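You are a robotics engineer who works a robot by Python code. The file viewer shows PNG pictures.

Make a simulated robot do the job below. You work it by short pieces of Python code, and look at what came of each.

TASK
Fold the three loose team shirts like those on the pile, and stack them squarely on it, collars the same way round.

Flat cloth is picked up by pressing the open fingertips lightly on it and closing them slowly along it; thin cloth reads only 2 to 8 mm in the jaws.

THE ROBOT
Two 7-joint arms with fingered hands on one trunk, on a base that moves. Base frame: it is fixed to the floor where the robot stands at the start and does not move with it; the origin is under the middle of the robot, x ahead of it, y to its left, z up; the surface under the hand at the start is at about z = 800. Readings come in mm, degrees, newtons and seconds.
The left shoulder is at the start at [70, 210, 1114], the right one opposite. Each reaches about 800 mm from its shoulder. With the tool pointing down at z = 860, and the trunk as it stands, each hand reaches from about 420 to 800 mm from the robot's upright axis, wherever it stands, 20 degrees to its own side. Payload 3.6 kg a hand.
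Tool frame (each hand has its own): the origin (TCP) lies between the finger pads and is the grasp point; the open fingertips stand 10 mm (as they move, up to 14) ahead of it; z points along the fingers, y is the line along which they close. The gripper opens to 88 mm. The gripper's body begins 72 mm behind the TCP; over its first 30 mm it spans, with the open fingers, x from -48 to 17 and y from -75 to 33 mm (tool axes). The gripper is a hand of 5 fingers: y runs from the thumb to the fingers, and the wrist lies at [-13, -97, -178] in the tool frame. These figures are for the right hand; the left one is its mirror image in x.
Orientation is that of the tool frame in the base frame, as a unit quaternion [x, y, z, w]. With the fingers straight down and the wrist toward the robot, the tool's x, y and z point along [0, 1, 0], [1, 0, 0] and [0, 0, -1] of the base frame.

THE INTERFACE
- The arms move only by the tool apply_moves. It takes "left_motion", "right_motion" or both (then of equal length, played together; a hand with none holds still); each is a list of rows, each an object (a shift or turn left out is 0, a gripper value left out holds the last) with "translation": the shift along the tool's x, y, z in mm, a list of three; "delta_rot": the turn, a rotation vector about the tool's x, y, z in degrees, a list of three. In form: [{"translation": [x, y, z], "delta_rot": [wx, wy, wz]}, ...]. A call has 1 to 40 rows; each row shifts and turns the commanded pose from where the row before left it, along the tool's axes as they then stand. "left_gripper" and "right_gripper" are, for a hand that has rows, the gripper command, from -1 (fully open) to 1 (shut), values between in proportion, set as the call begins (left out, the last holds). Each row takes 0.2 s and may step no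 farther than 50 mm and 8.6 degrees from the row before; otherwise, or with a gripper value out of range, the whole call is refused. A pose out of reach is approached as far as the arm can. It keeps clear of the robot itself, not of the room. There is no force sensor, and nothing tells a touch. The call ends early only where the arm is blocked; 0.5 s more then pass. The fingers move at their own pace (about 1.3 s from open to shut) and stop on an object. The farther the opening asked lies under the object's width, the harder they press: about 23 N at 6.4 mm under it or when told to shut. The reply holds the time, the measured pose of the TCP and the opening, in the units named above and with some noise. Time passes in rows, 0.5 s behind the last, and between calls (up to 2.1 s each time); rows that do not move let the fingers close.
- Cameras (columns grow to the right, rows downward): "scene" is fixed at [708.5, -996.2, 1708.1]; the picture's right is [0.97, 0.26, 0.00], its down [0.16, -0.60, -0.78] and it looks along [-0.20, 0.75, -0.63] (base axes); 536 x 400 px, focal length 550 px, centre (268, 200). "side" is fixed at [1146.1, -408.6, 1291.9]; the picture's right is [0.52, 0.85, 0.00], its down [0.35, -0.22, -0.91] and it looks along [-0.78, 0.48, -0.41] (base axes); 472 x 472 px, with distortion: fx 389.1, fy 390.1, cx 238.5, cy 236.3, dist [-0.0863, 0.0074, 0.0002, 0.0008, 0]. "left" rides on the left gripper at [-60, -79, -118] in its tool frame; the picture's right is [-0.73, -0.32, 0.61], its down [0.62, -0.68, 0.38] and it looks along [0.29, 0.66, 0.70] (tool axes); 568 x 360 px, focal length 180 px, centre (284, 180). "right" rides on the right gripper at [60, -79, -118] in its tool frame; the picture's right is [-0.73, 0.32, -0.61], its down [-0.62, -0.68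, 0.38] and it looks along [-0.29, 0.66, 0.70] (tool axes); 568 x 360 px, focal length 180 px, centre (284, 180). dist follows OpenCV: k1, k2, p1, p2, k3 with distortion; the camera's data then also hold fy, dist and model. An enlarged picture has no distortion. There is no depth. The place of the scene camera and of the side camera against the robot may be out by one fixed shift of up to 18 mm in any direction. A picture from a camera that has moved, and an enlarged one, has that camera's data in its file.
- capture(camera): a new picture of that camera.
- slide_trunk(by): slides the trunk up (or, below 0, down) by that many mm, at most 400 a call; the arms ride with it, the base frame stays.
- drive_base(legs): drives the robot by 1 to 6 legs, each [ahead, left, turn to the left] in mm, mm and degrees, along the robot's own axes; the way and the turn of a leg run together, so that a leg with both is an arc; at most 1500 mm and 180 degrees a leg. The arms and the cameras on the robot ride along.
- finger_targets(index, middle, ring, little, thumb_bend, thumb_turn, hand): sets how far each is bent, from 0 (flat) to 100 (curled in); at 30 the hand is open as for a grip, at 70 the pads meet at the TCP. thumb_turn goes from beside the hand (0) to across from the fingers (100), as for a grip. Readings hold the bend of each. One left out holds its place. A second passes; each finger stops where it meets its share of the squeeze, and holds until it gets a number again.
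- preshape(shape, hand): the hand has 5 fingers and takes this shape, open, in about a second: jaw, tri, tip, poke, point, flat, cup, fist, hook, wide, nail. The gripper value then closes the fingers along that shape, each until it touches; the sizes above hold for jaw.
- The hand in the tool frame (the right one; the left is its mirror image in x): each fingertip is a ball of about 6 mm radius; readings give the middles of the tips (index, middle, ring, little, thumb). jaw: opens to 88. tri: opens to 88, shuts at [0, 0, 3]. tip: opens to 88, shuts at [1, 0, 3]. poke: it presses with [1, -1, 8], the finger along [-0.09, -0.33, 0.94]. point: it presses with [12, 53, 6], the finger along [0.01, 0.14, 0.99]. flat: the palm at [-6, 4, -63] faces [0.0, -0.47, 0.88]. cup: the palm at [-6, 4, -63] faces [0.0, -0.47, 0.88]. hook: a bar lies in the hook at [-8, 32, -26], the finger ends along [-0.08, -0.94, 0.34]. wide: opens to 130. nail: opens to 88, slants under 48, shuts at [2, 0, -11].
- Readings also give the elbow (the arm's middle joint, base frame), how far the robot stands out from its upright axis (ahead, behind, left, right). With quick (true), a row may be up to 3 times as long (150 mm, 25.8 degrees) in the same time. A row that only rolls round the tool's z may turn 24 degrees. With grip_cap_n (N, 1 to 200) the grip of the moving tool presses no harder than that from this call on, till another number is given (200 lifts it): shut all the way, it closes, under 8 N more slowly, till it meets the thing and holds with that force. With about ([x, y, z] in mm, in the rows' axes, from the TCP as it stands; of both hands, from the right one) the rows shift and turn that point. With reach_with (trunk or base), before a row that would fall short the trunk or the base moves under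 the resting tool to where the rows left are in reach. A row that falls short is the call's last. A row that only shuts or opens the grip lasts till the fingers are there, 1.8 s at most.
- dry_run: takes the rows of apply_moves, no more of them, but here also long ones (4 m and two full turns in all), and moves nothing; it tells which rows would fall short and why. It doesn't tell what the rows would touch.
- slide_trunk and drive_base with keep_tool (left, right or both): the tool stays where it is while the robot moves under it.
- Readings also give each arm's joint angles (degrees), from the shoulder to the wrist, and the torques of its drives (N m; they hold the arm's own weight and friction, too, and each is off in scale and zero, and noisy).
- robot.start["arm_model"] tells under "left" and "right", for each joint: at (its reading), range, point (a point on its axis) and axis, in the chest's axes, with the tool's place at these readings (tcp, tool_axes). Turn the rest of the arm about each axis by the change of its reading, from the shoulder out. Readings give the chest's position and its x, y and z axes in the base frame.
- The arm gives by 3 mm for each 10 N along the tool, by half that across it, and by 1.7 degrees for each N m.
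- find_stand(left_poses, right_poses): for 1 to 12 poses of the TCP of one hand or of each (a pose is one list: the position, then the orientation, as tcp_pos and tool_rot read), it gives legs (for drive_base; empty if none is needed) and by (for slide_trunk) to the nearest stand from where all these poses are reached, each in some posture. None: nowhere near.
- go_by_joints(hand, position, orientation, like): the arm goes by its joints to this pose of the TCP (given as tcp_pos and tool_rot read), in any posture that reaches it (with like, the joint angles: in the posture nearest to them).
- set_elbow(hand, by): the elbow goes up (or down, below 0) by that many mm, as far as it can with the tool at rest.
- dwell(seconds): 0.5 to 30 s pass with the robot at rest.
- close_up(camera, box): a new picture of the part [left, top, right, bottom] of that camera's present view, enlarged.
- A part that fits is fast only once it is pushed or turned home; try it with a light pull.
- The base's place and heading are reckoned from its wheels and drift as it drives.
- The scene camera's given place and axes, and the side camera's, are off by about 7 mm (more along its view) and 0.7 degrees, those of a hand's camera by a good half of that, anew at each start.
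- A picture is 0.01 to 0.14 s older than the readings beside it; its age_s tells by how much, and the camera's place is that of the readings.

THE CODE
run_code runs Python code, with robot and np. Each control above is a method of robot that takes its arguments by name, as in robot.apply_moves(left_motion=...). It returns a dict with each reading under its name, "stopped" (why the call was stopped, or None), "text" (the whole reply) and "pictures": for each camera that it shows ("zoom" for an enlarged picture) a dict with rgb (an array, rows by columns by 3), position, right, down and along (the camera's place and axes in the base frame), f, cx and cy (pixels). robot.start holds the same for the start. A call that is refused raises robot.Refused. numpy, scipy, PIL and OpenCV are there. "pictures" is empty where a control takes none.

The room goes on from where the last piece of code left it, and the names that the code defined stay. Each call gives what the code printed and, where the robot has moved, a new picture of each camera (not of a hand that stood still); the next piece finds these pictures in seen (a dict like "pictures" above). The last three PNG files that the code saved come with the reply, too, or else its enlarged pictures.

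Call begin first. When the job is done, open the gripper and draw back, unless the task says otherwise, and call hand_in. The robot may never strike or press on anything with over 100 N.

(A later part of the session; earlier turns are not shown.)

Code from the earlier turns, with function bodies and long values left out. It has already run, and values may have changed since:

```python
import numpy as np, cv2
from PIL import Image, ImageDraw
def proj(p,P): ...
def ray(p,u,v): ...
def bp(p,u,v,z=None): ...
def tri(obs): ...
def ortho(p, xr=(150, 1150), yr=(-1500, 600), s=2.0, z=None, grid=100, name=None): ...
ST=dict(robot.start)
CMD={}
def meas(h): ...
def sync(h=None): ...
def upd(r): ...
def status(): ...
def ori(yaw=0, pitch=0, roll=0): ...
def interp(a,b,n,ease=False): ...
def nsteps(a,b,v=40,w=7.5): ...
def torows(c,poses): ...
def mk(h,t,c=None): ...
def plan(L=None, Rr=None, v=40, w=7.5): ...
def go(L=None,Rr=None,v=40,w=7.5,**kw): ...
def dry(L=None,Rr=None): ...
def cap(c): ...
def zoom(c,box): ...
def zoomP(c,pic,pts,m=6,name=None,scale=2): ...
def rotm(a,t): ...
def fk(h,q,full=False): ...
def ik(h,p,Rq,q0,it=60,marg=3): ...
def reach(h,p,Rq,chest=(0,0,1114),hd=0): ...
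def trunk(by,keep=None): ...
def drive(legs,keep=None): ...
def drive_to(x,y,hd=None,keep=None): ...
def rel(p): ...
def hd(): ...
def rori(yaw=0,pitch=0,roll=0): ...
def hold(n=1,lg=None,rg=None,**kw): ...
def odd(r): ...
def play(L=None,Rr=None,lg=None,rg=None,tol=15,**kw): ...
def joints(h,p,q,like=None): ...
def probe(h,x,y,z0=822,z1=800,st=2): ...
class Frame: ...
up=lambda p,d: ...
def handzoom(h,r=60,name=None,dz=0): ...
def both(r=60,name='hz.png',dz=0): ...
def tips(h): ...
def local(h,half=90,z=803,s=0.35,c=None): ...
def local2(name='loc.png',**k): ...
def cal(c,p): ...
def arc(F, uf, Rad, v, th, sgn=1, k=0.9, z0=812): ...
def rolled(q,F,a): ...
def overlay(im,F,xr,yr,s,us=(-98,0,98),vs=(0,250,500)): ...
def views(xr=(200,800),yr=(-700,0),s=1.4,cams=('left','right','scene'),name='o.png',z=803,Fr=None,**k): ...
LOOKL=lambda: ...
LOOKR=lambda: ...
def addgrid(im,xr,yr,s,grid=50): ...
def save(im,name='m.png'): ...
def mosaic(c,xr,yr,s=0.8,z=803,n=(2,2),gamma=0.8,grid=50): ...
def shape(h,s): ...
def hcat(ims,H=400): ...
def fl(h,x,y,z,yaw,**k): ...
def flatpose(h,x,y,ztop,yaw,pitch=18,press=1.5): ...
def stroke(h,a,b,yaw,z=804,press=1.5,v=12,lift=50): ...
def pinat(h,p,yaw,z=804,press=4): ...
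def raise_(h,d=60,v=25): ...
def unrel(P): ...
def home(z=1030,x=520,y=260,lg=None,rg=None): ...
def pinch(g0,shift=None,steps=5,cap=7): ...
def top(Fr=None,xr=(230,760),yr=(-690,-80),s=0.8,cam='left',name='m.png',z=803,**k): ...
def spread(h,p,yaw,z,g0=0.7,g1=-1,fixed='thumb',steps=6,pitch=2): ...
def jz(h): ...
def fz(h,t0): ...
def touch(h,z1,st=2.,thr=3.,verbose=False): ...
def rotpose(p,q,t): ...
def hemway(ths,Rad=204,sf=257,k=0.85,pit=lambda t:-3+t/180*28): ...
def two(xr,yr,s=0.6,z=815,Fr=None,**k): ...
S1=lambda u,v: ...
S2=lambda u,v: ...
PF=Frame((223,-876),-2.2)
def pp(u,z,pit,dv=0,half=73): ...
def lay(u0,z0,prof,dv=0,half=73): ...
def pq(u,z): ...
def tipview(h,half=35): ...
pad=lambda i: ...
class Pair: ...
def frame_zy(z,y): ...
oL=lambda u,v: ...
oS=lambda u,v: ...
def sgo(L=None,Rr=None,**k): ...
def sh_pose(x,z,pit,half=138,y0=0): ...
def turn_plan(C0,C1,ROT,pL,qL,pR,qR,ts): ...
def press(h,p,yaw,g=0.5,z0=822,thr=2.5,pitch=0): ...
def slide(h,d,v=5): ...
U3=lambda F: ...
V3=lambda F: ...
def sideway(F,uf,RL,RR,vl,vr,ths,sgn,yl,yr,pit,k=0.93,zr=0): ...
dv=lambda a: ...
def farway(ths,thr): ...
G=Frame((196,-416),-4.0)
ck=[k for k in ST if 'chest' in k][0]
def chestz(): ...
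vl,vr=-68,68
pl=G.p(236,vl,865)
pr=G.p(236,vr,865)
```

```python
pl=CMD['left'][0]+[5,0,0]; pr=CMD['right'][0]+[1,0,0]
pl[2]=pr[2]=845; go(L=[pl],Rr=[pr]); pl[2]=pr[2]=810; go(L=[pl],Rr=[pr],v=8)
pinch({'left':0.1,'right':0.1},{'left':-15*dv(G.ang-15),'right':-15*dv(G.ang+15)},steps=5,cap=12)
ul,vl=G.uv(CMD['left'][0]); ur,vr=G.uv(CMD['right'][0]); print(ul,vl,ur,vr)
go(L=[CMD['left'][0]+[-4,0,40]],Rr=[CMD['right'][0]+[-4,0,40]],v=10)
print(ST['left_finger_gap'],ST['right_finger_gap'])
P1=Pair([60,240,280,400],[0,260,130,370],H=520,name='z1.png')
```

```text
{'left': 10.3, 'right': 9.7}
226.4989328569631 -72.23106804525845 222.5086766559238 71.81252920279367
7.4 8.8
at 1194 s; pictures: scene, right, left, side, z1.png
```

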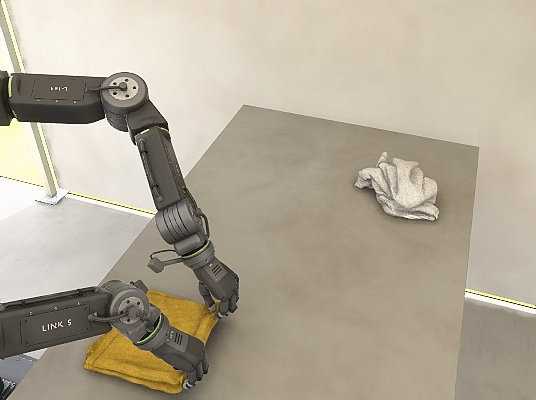

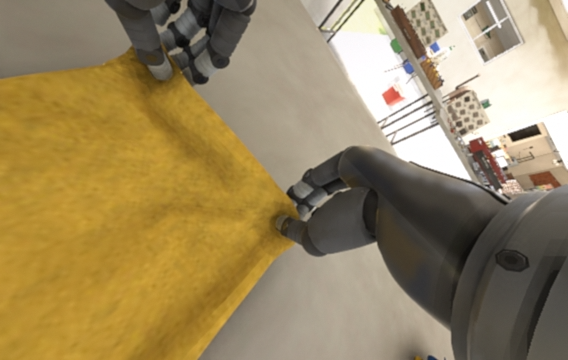

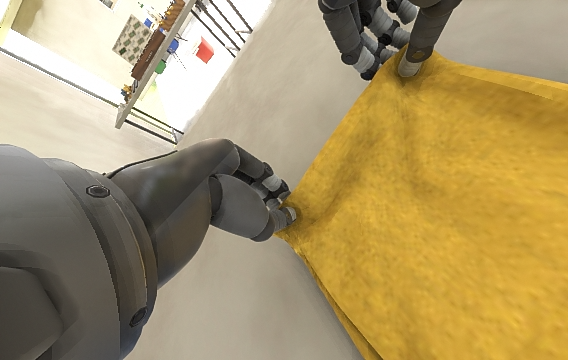

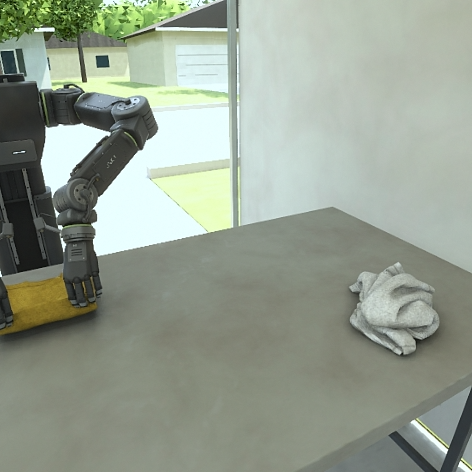

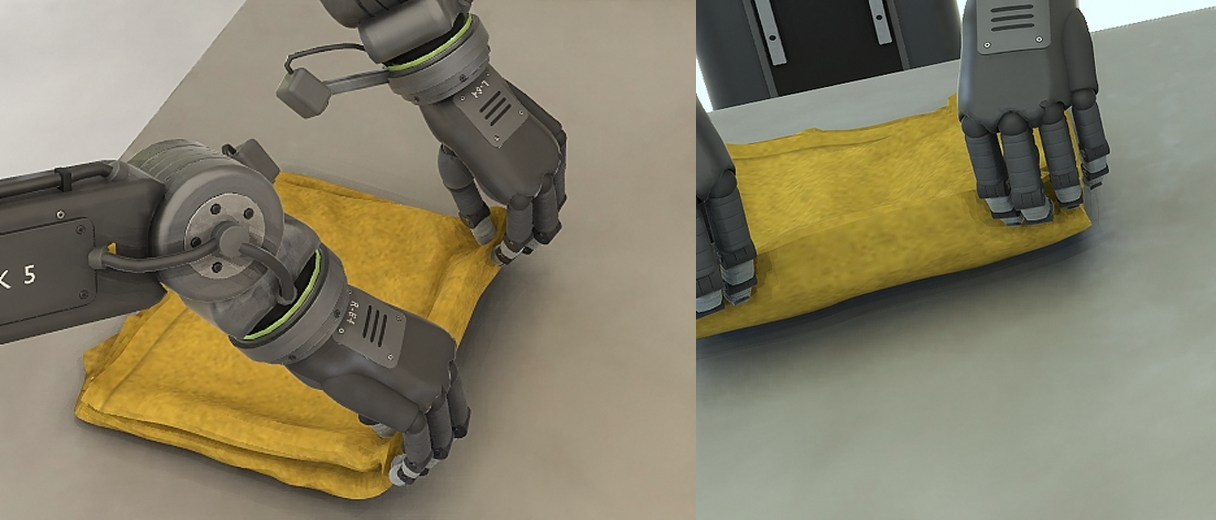

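```python
def gp(u,z,pit,half=72): return (G.p(u,-half,z),ori(G.ang-15,pit)),(G.p(u,half,z),ori(G.ang+15,pit))
W=[gp(22+205*np.cos(np.radians(t)),812+205*np.sin(np.radians(t)),-5+t/75*10) for t in (22,35,48,60,70)]+[gp(88,1035,5),gp(88,1060,5)]
sgo([w[0] for w in W],[w[1] for w in W],v=20)
print(ST['left_finger_gap'],ST['right_finger_gap'])
P1=Pair([40,180,240,400],[0,150,150,340],H=520,name='z1.png')
```

```text
1.3 9.2
at 1199 s; pictures: scene, right, left, side, z1.png
```

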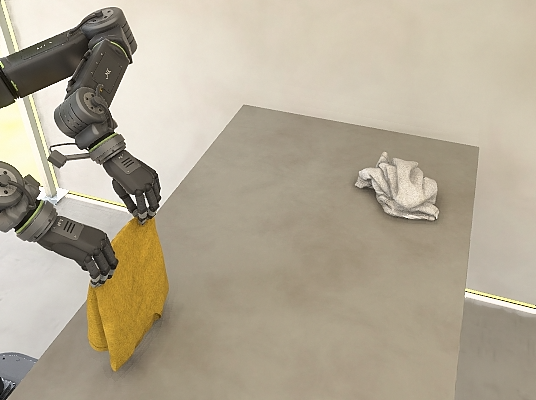

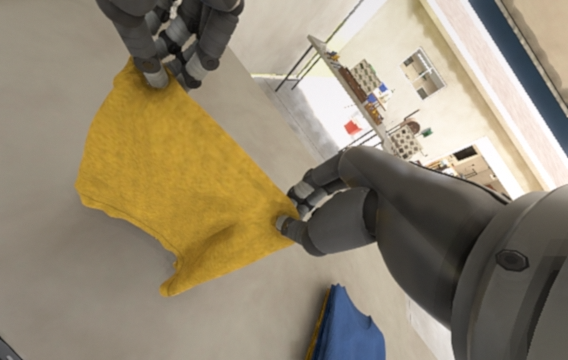

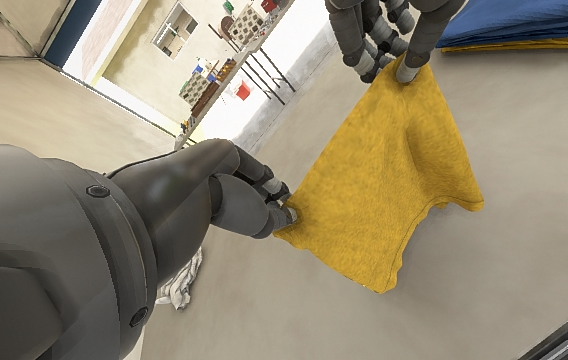

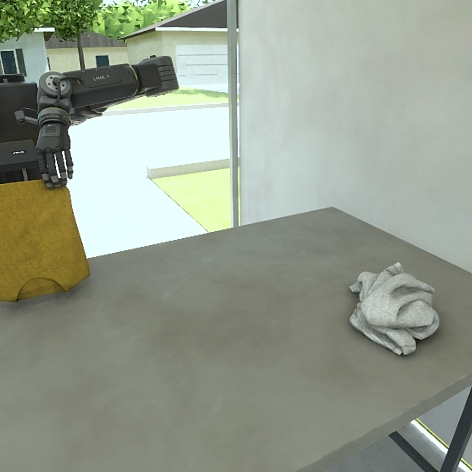

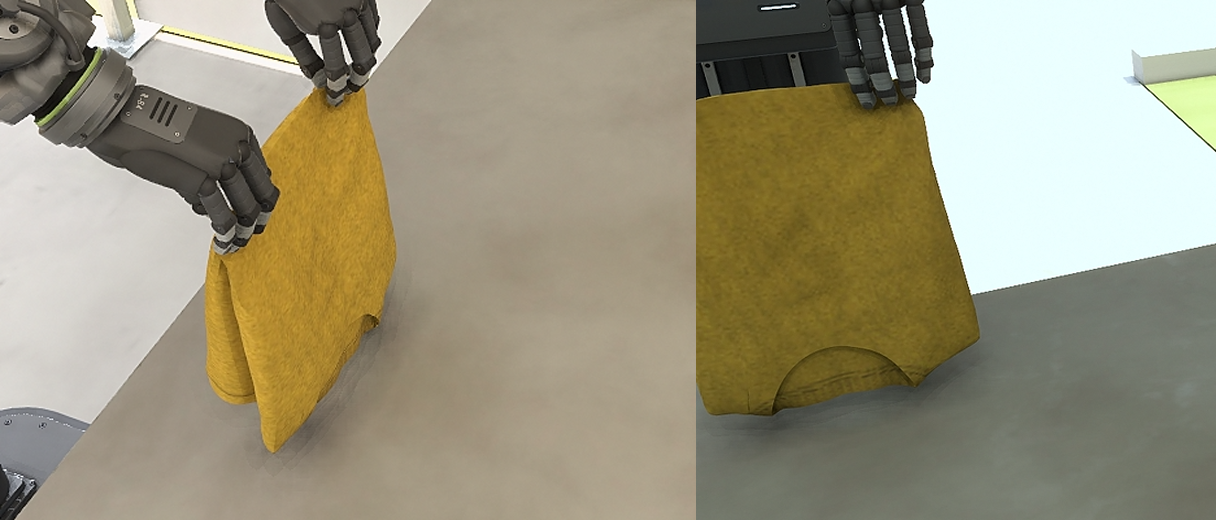

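```python
P1.t((378,322),(918,386),'collar L'); P1.t((395,258),(979,337),'sh L'); P1.t((273,452),(708,412),'sh R')
P1.t((336,104),(872,107),'fingertip')
a=cap('left'); b=cap('right')
print('hem R',tri([(a,484,209),(b,163,294)])); print('hem L',tri([(a,384,292),(b,80,203)]))
print(CMD['left'][0],CMD['right'][0],tips('left').round())
```

```text
collar L [ 314. -361.  803.] [2.6 2.6]
sh L [ 310. -306.  830.] [0.1 0.1]
sh R [ 294. -513.  819.] [2.4 2.4]
fingertip [ 307. -351. 1049.] [1.4 1.4]
hem R (array([ 222.37933049, -494.23423084,  841.0651867 ]), [0.9726871198827682, 0.9726871198827298])
hem L (array([ 249.49841378, -319.58566758,  804.2081093 ]), [6.977246226953419, 6.977246226953408])
[ 288.80810253 -350.31395807 1060.        ] [ 278.76317031 -493.96318131 1060.        ] [[ 296. -358. 1055.]
 [ 299. -343. 1056.]
 [ 298. -329. 1060.]
 [ 302. -317. 1070.]
 [ 285. -350. 1057.]]
at 1199 s; pictures: none, as the robot has not moved
```

```python
trunk(100); print(ST['left_finger_gap'],ST['right_finger_gap'])
drive_to(-230,-640); status()
two((170,540),(-1030,-720),s=0.55,z=850,Fr=PF,us=(0,223,246),vs=(-98,0,98))
```

```text
1.3 9.2
left [ 276.3 -568.4 1159.9] err [0. 0. 0.] rot err 0.0 gap 1.3 J [112.9, 51.4, -104.0, 126.2, 64.5, -66.8, 70.3]
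right [ 266.6 -711.1 1159.7] err [0. 0. 0.] rot err 0.0 gap 9.2 J [107.6, 31.7, -97.9, 117.0, 63.1, -70.0, 75.2]
t 1203.9 base [-229.3, -635.8, -6.8] chest [-226.7, -639.6, 1270.4]
at 1204 s; pictures: scene, right, left, side, m.png
```

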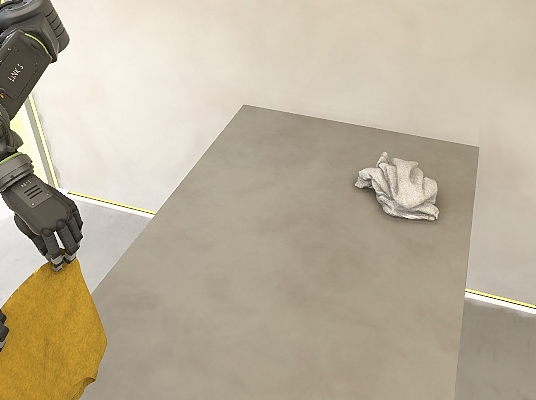

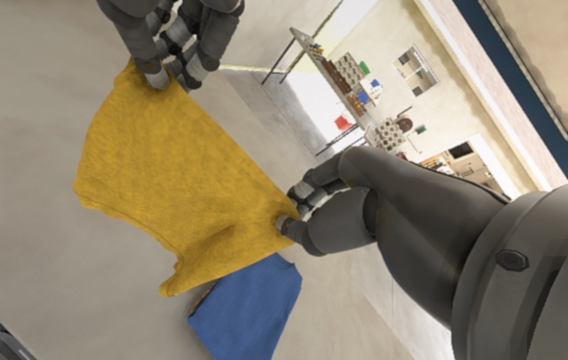

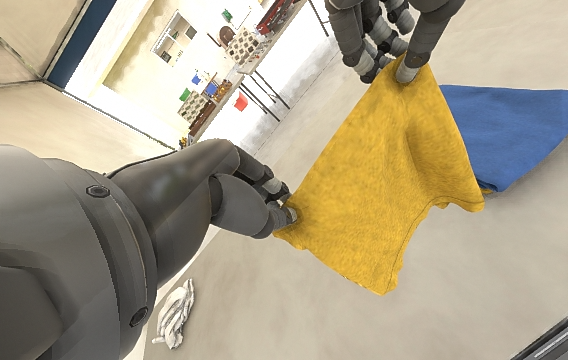

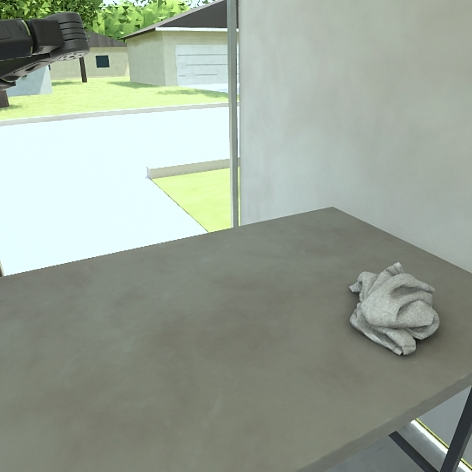

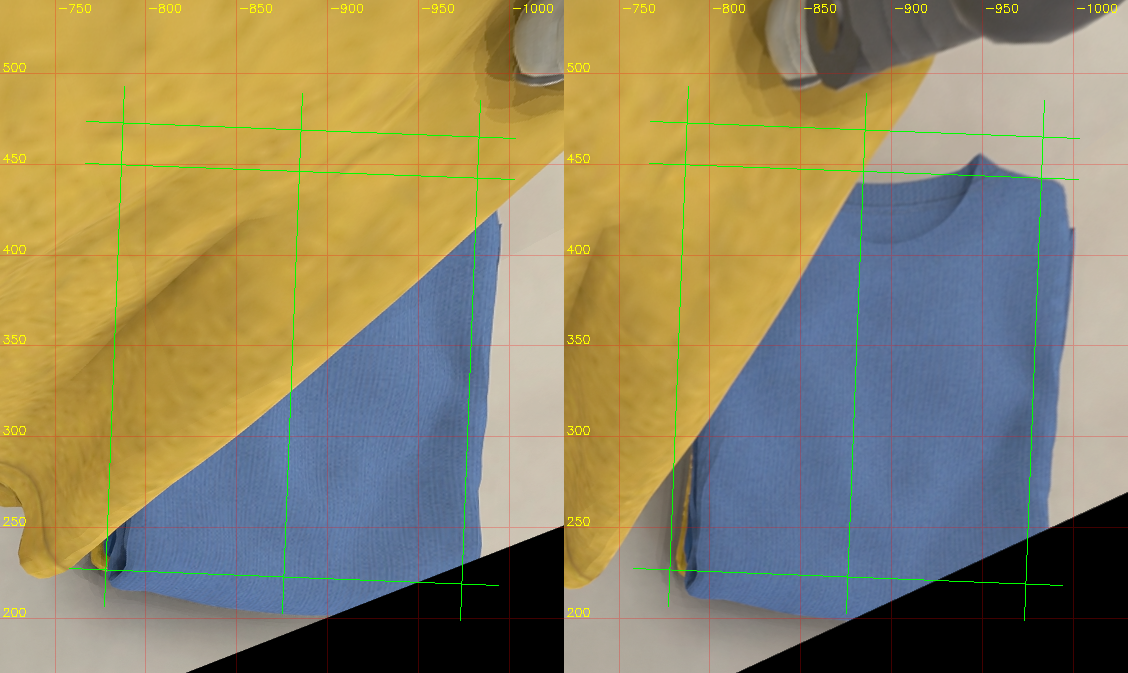

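```python
drive_to(-205,-845); status()
a,b=pp(275,1160,5,dv=10,half=72)
sgo([a],[b],v=20)
print(ST['left_finger_gap'],ST['right_finger_gap'])
two((170,540),(-1030,-720),s=0.55,z=850,Fr=PF,us=(0,223,246),vs=(-98,0,98))
```

```text
left [ 300.3 -775.6 1158.5] err [0. 0. 0.] rot err 0.0 gap 1.3 J [113.0, 51.4, -104.0, 126.2, 64.5, -66.8, 70.3]
right [ 291.1 -918.9 1159.5] err [0. 0. 0.] rot err 0.0 gap 9.2 J [107.6, 31.7, -97.8, 117.0, 63.1, -70.0, 75.2]
t 1206.7 base [-207.7, -844.7, -7.0] chest [-202.9, -844.8, 1269.4]
1.3 9.2
at 1211 s; pictures: scene, right, left, side, m.png
```

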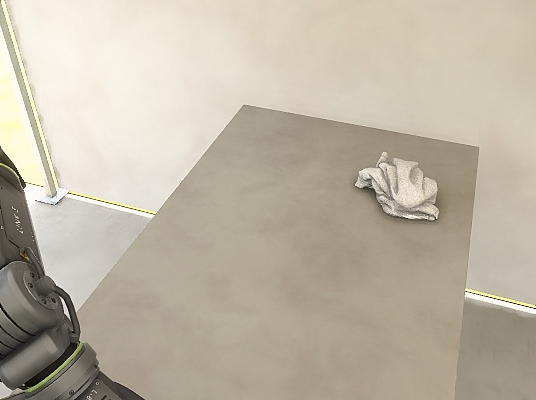

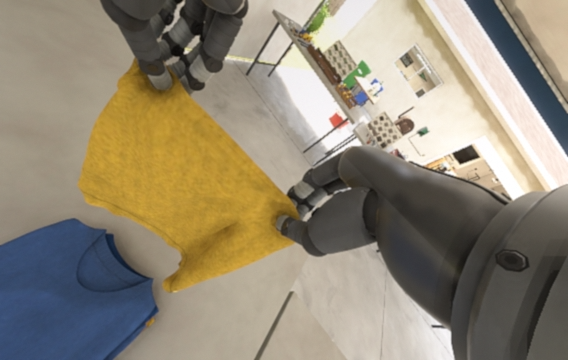

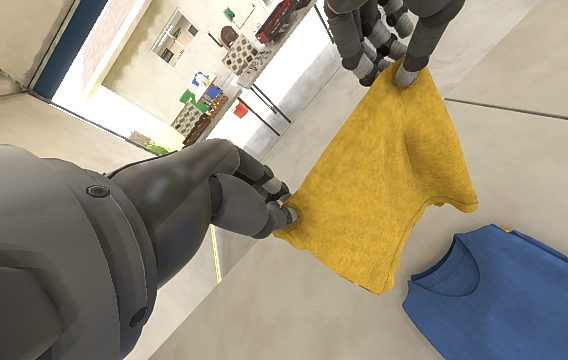

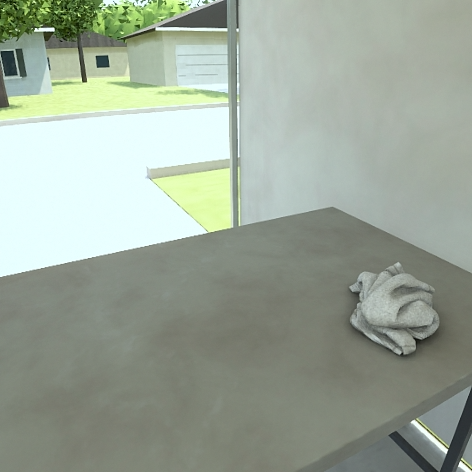

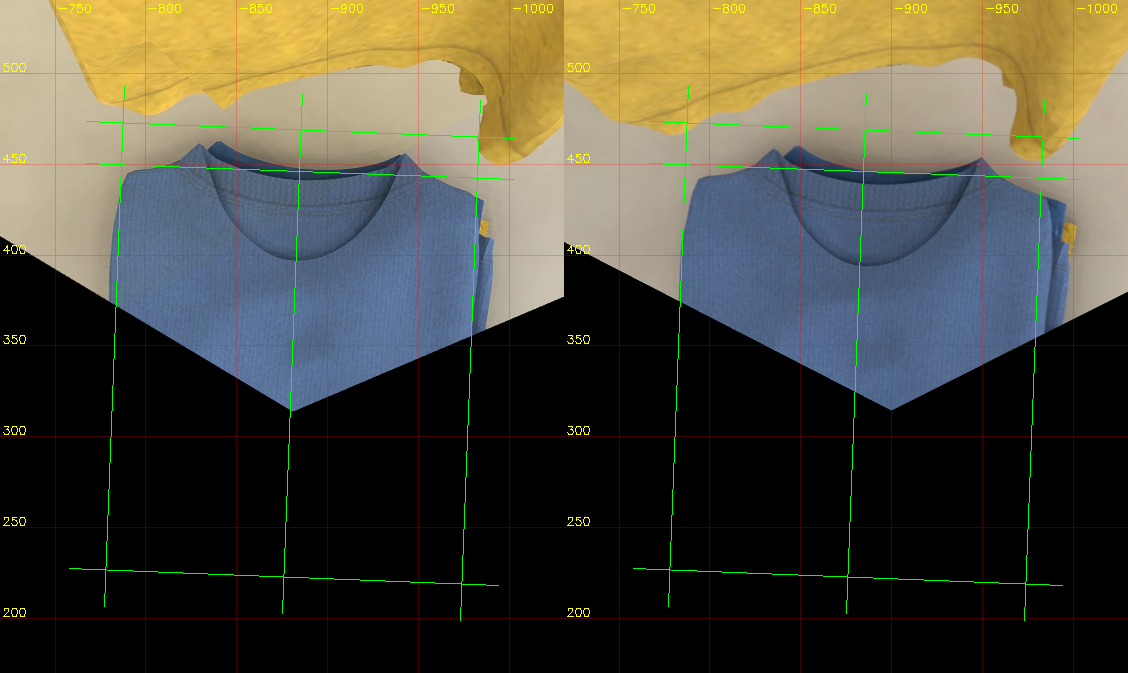

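```python
PF=Frame((215,-882),-2.6)
a,b=pp(262,1130,5,half=72); sgo([a],[b],v=12)
trunk(-50)
a,b=pp(262,1078,5,half=72); sgo([a],[b],v=8)
print(ST['left_finger_gap'],ST['right_finger_gap'])
a=cap('left'); b=cap('right')
za=zoom('left',[300,130,568,360]); zb=zoom('right',[0,130,268,360]); save(np.hstack([za['rgb'],zb['rgb']]),'z1.png')
two((300,540),(-1030,-740),s=0.5,z=853,Fr=PF,us=(0,223,246),vs=(-98,0,98))
```

```text
0.8 9.2
at 1216 s; pictures: scene, right, left, side, z1.png, m.png
```

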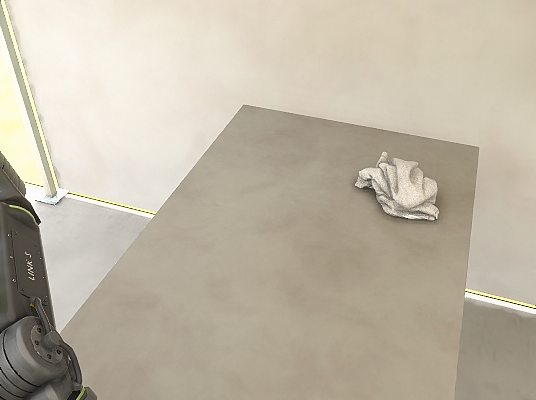

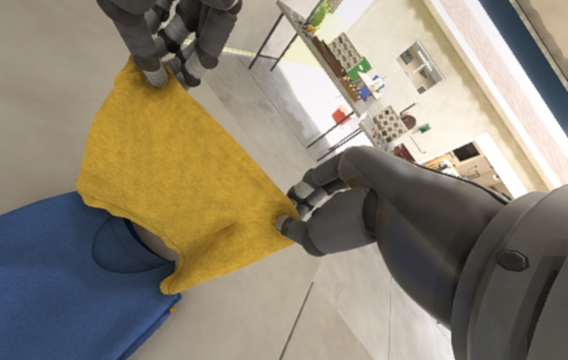

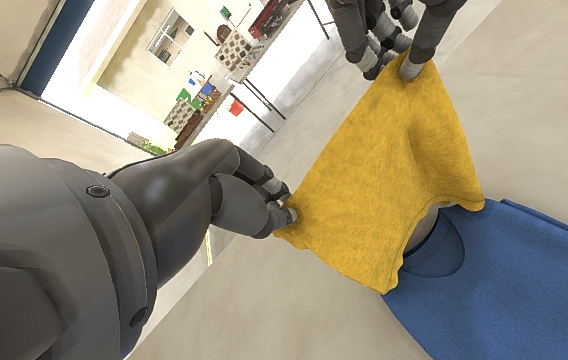

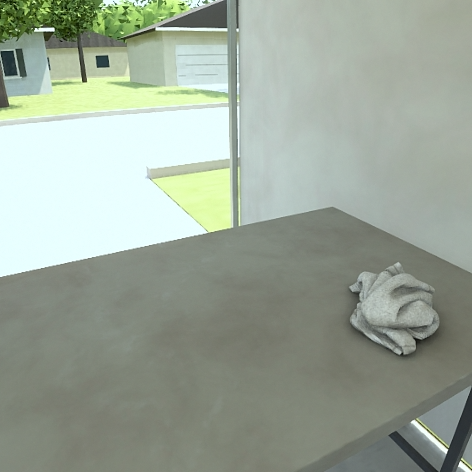

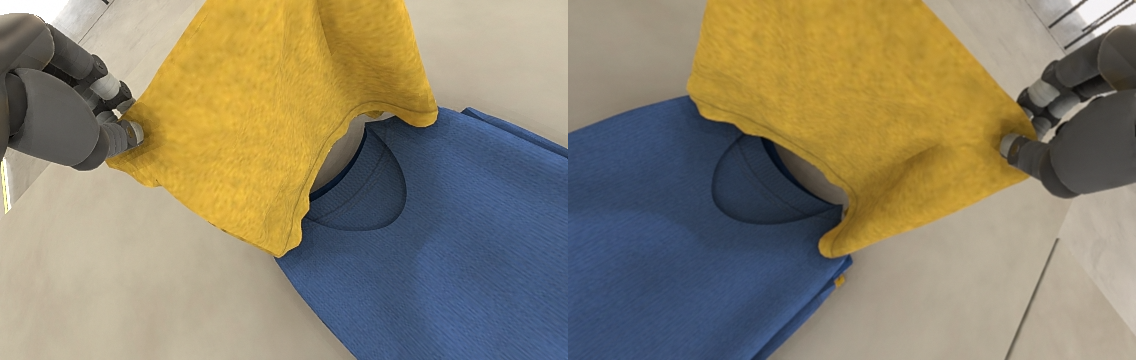

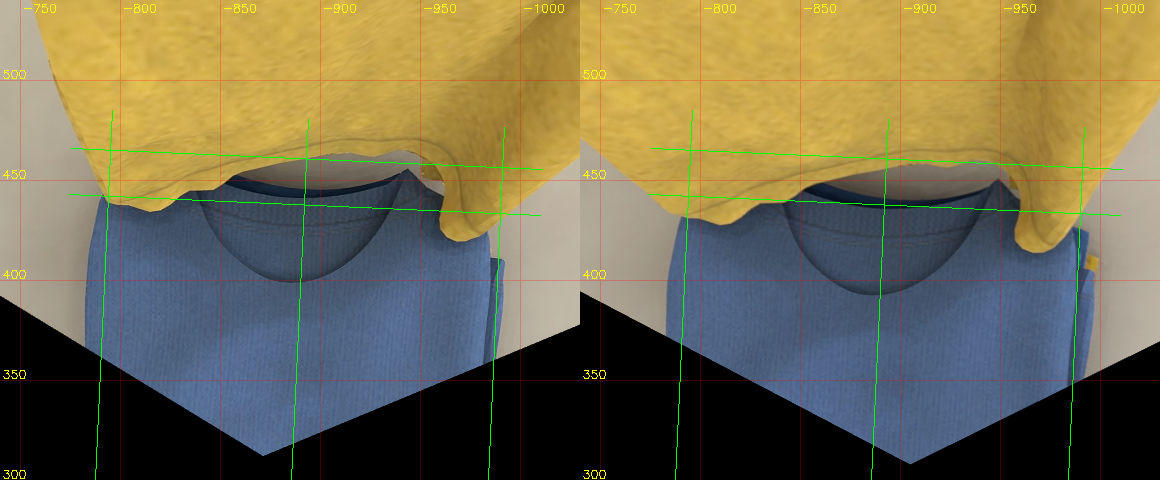

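```python
PF=Frame((215,-879),-2.6)
L,Rr=lay(218,853,[(82,221,5),(91,216,8),(103,212,11),(116,210,14),(130,209,17)],half=73)
sgo(L,Rr,v=12)
print(ST['left_finger_gap'],ST['right_finger_gap'])
drive([[-60,0,0]],keep='both')
two((170,540),(-1030,-740),s=0.55,z=853,Fr=PF,us=(0,223,246),vs=(-98,0,98))
```

```text
0.8 9.2
at 1222 s; pictures: scene, right, left, side, m.png
```

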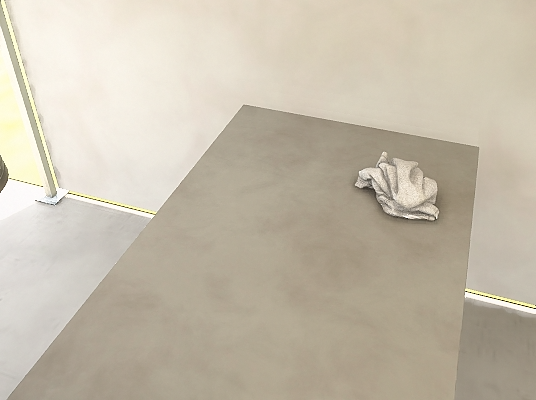

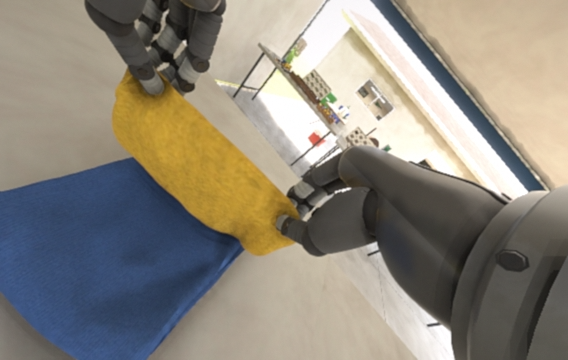

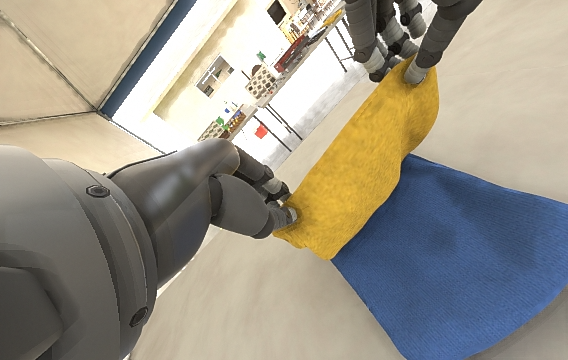

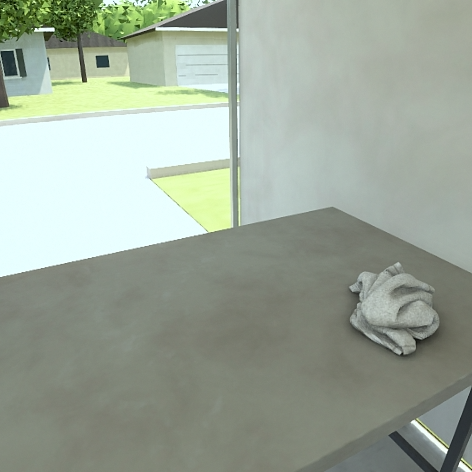

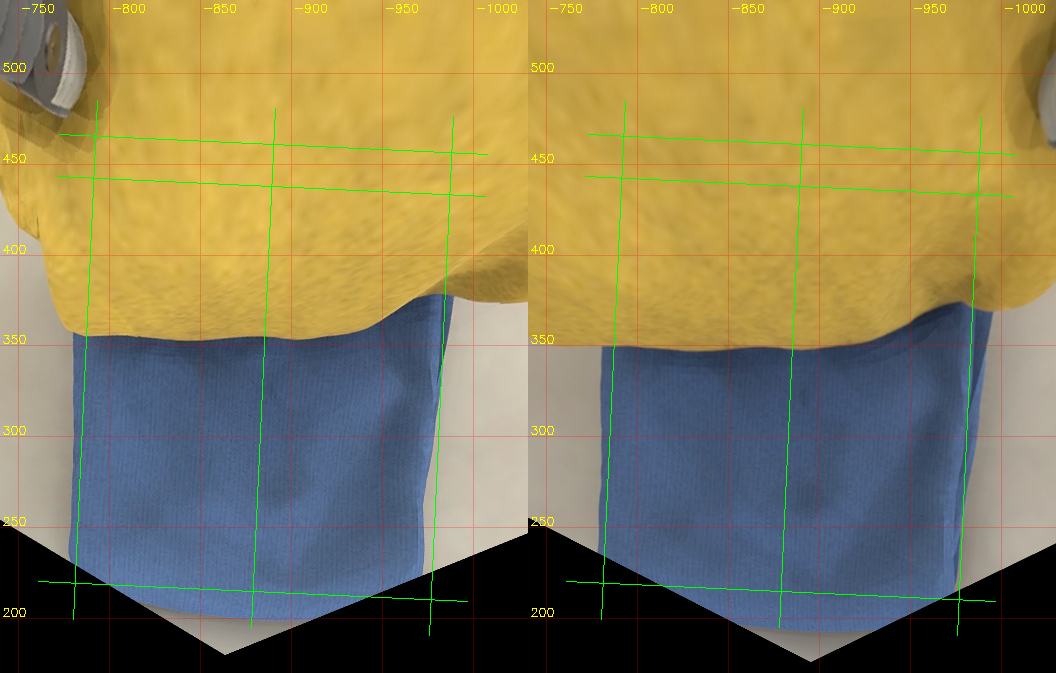

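```python
L,Rr=lay(218,851,[(143,208,20),(156,207,23),(166,206,25),(173,205,25)],half=73)
sgo(L,Rr,v=12)
print(ST['left_finger_gap'],ST['right_finger_gap'],PF.uv(CMD['left'][0]),CMD['left'][0])
za=zoom('left',[200,40,568,360]); zb=zoom('right',[0,40,368,360]); save(hcat([za['rgb'],zb['rgb']],520),'z1.png')
two((150,540),(-1030,-740),s=0.55,z=860,Fr=PF,us=(0,223,246),vs=(-98,0,98))
```

```text
0.8 9.2 [ 14.52803891 -73.        ] [ 232.82458144 -806.73418366  875.9832154 ]
at 1230 s; pictures: scene, right, left, side, z1.png, m.png
```

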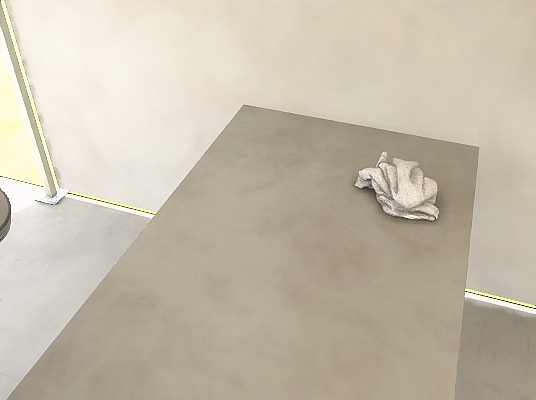

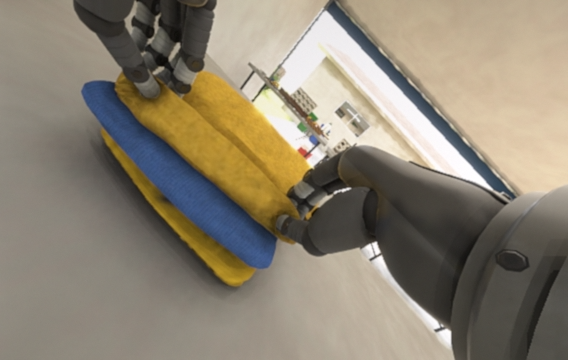

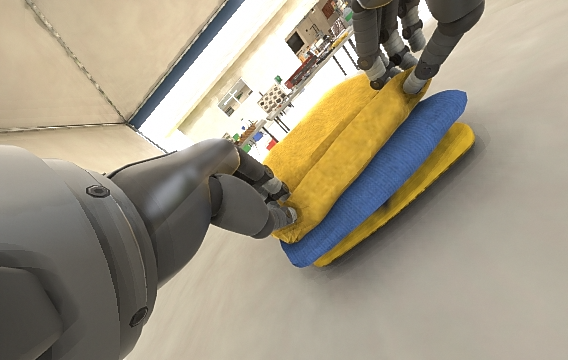

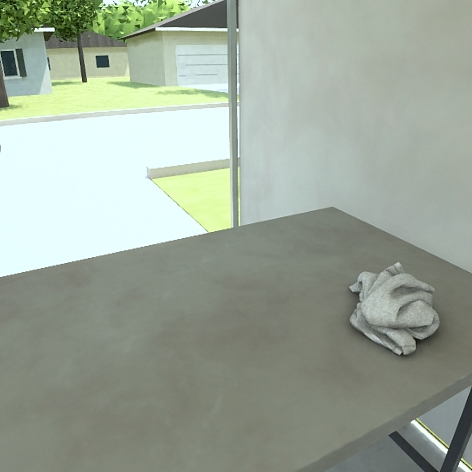

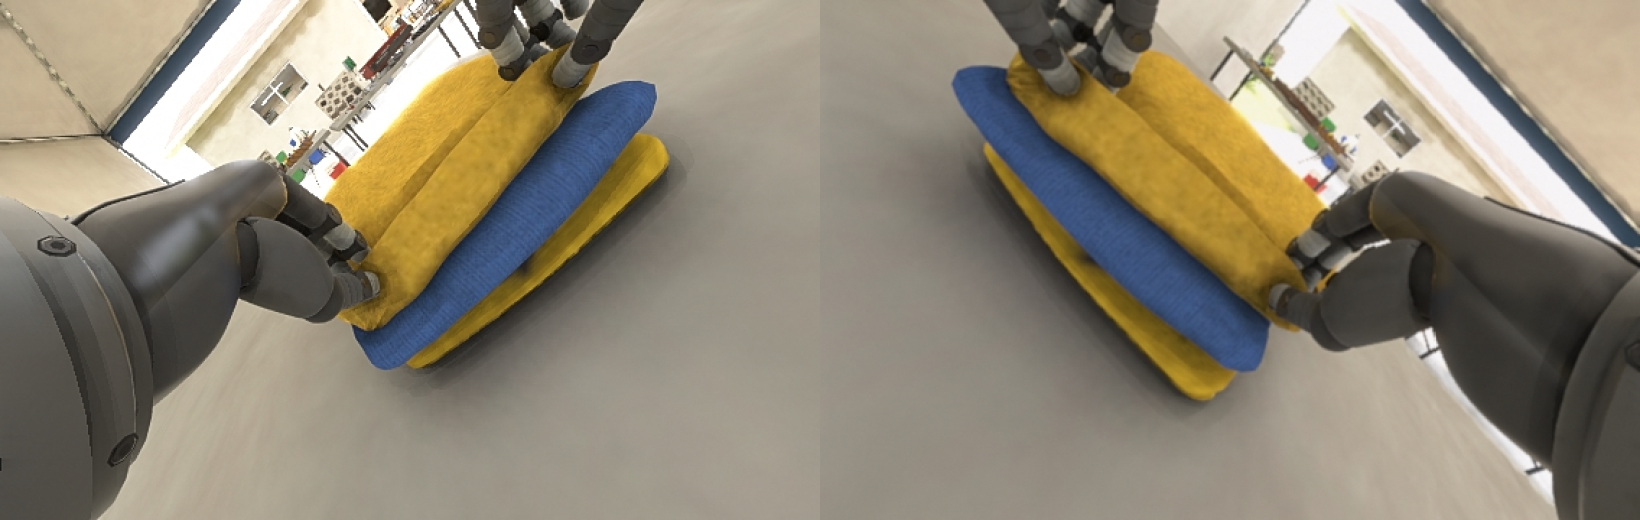

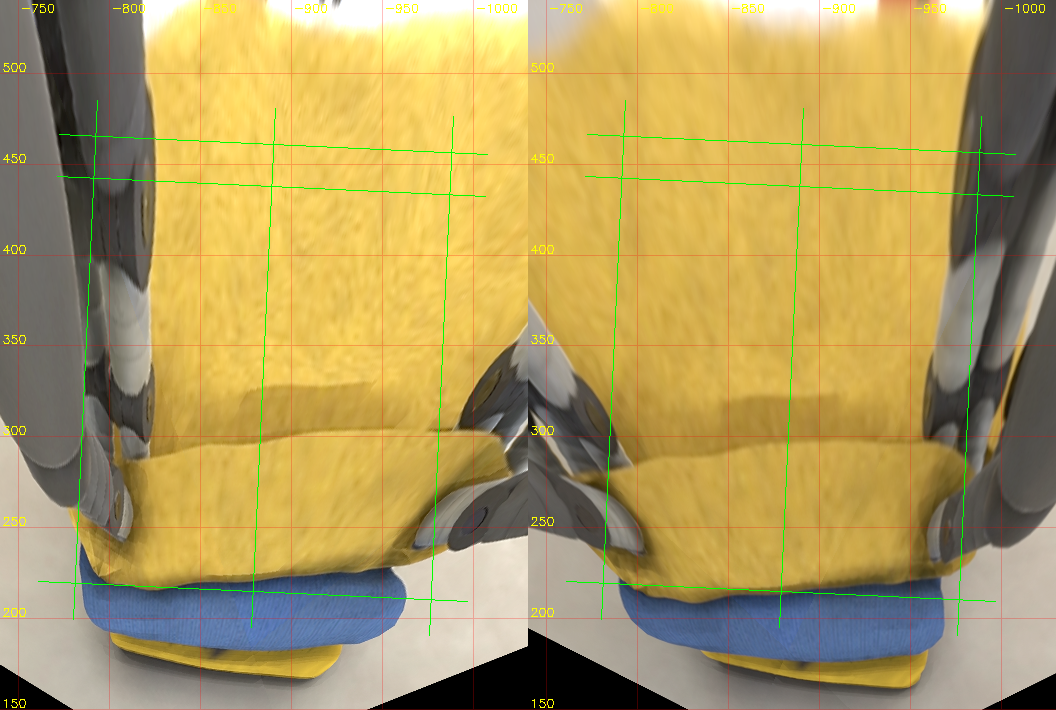

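```python
for g,du in ((0.75,-3),(0.55,-7),(0.35,-11)):
    a,b=pp(14.5+du,877,25); go([a],[b],lg=g,rg=g)
a,b=pp(-12,900,25); go([a],[b],v=10)
a,b=pp(-10,960,15); go([a],[b],v=20)
go(L=[(PF.p(150,-200,1090),ori(PF.ang,0))],Rr=[(PF.p(150,200,1090),ori(PF.ang,0))])
two((150,540),(-1050,-720),s=0.55,z=868,Fr=PF,us=(0,223,246),vs=(-98,0,98))
```

```text
at 1240 s; pictures: scene, right, left, side, m.png
```

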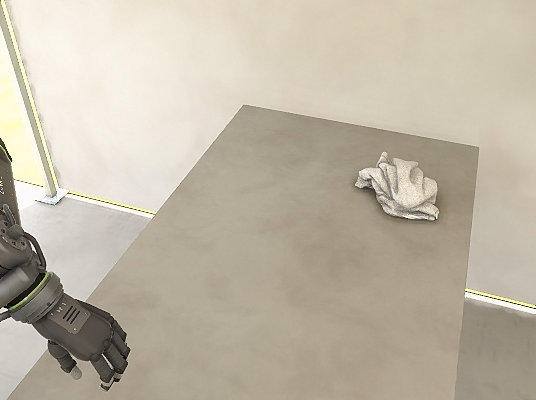

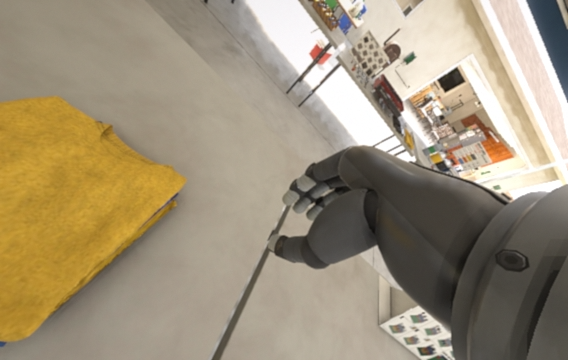

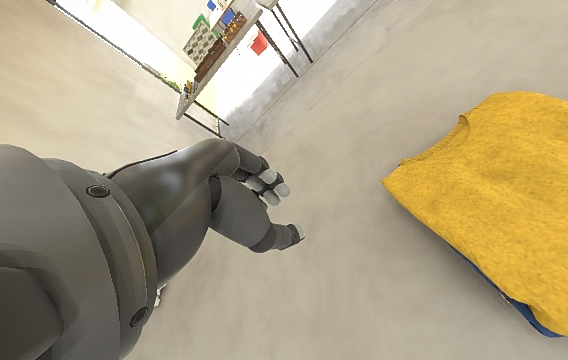

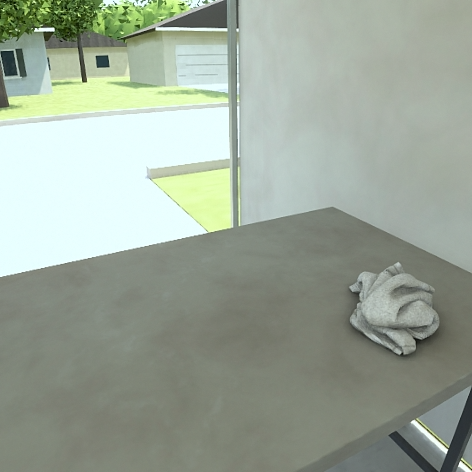

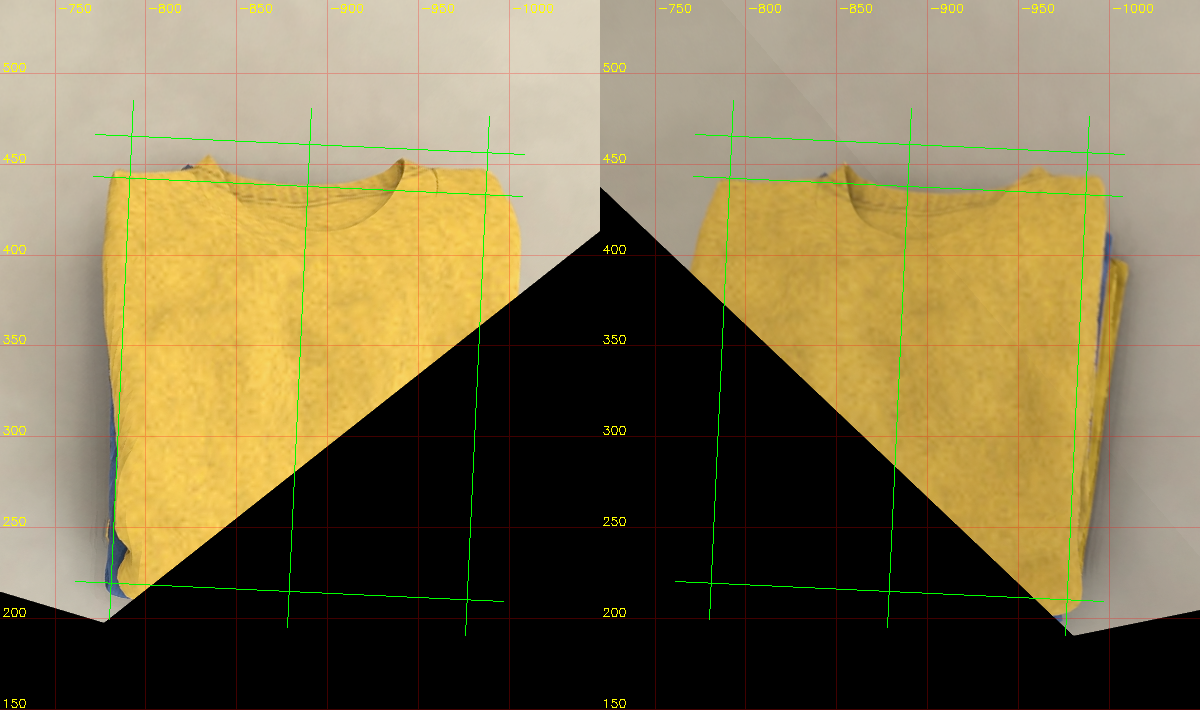

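```python
sgo(L=[(PF.p(140,-290,900),ori(PF.ang-25,10))],Rr=[(PF.p(140,290,900),ori(PF.ang+25,10))])
def pileview(name='z1.png',ztop=900):
    ims=[]
    for h,sg in (('left',-1),('right',1)):
        pic=cap(h); pts=[PF.p(u,v,z) for u in (-20,260) for v in (-105,105) for z in (800,ztop)]
        z=zoomP(h,pic,pts,m=4); 
        # level the picture
        upv=np.array([0,0,1.]); ang=np.degrees(np.arctan2(upv@z['right'],-(upv@z['down'])))
        im=Image.fromarray(z['rgb']).resize((int(z['rgb'].shape[1]*1.5),int(z['rgb'].shape[0]*1.5)),Image.LANCZOS).rotate(ang,expand=True,resample=Image.BICUBIC)
        ims.append(np.array(im))
    save(hcat(ims,760),name)
pileview()
```

```text
at 1243 s; pictures: scene, right, left, side, z1.png
```

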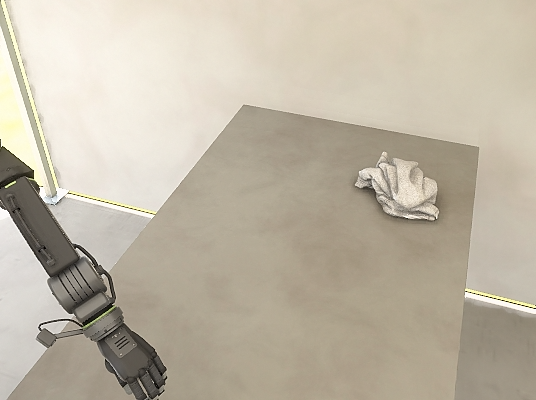

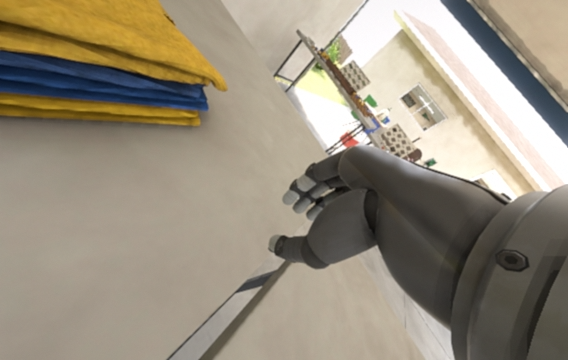

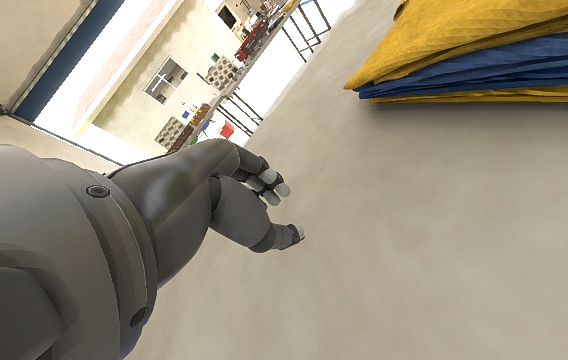

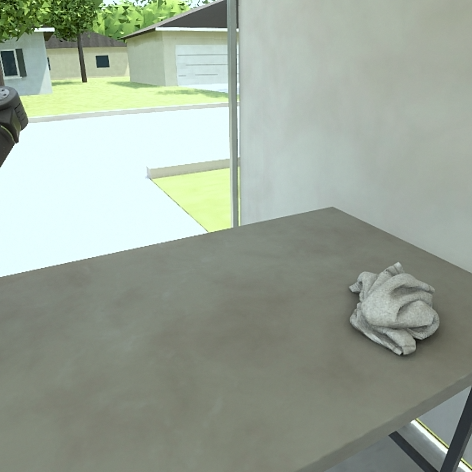

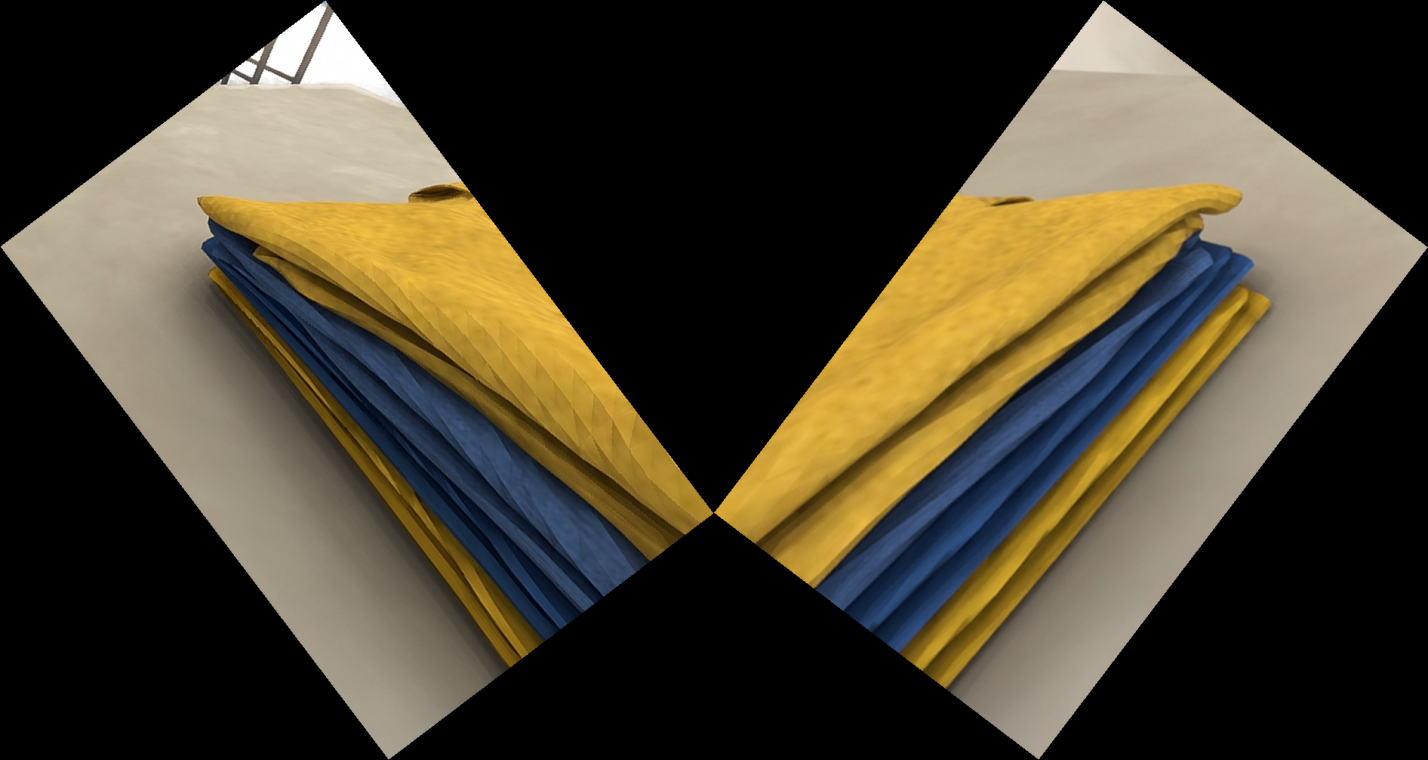

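```python
go(L=[up(CMD['left'][0],130)],Rr=[up(CMD['right'][0],130)])
home(z=1050,x=500,y=270)
drive_to(-120,60); status()
P1=Pair([345,140,450,230],[340,255,450,365],H=700,name='z1.png')
```

```text
left [ 405.6  261.8 1050.1] err [0. 0. 0.] rot err 0.0 gap 28.5 J [100.6, 70.9, -99.8, 122.4, 62.4, -66.3, 57.9]
right [ 338.1 -276.6 1050.5] err [0. 0. 0.] rot err 0.0 gap 26.3 J [95.2, 71.5, -93.6, 122.7, 61.6, -68.0, 57.2]
t 1251.1 base [-124.9, 53.3, -7.0] chest [-122.2, 54.9, 1217.1]
at 1251 s; pictures: scene, right, left, side, z1.png
```

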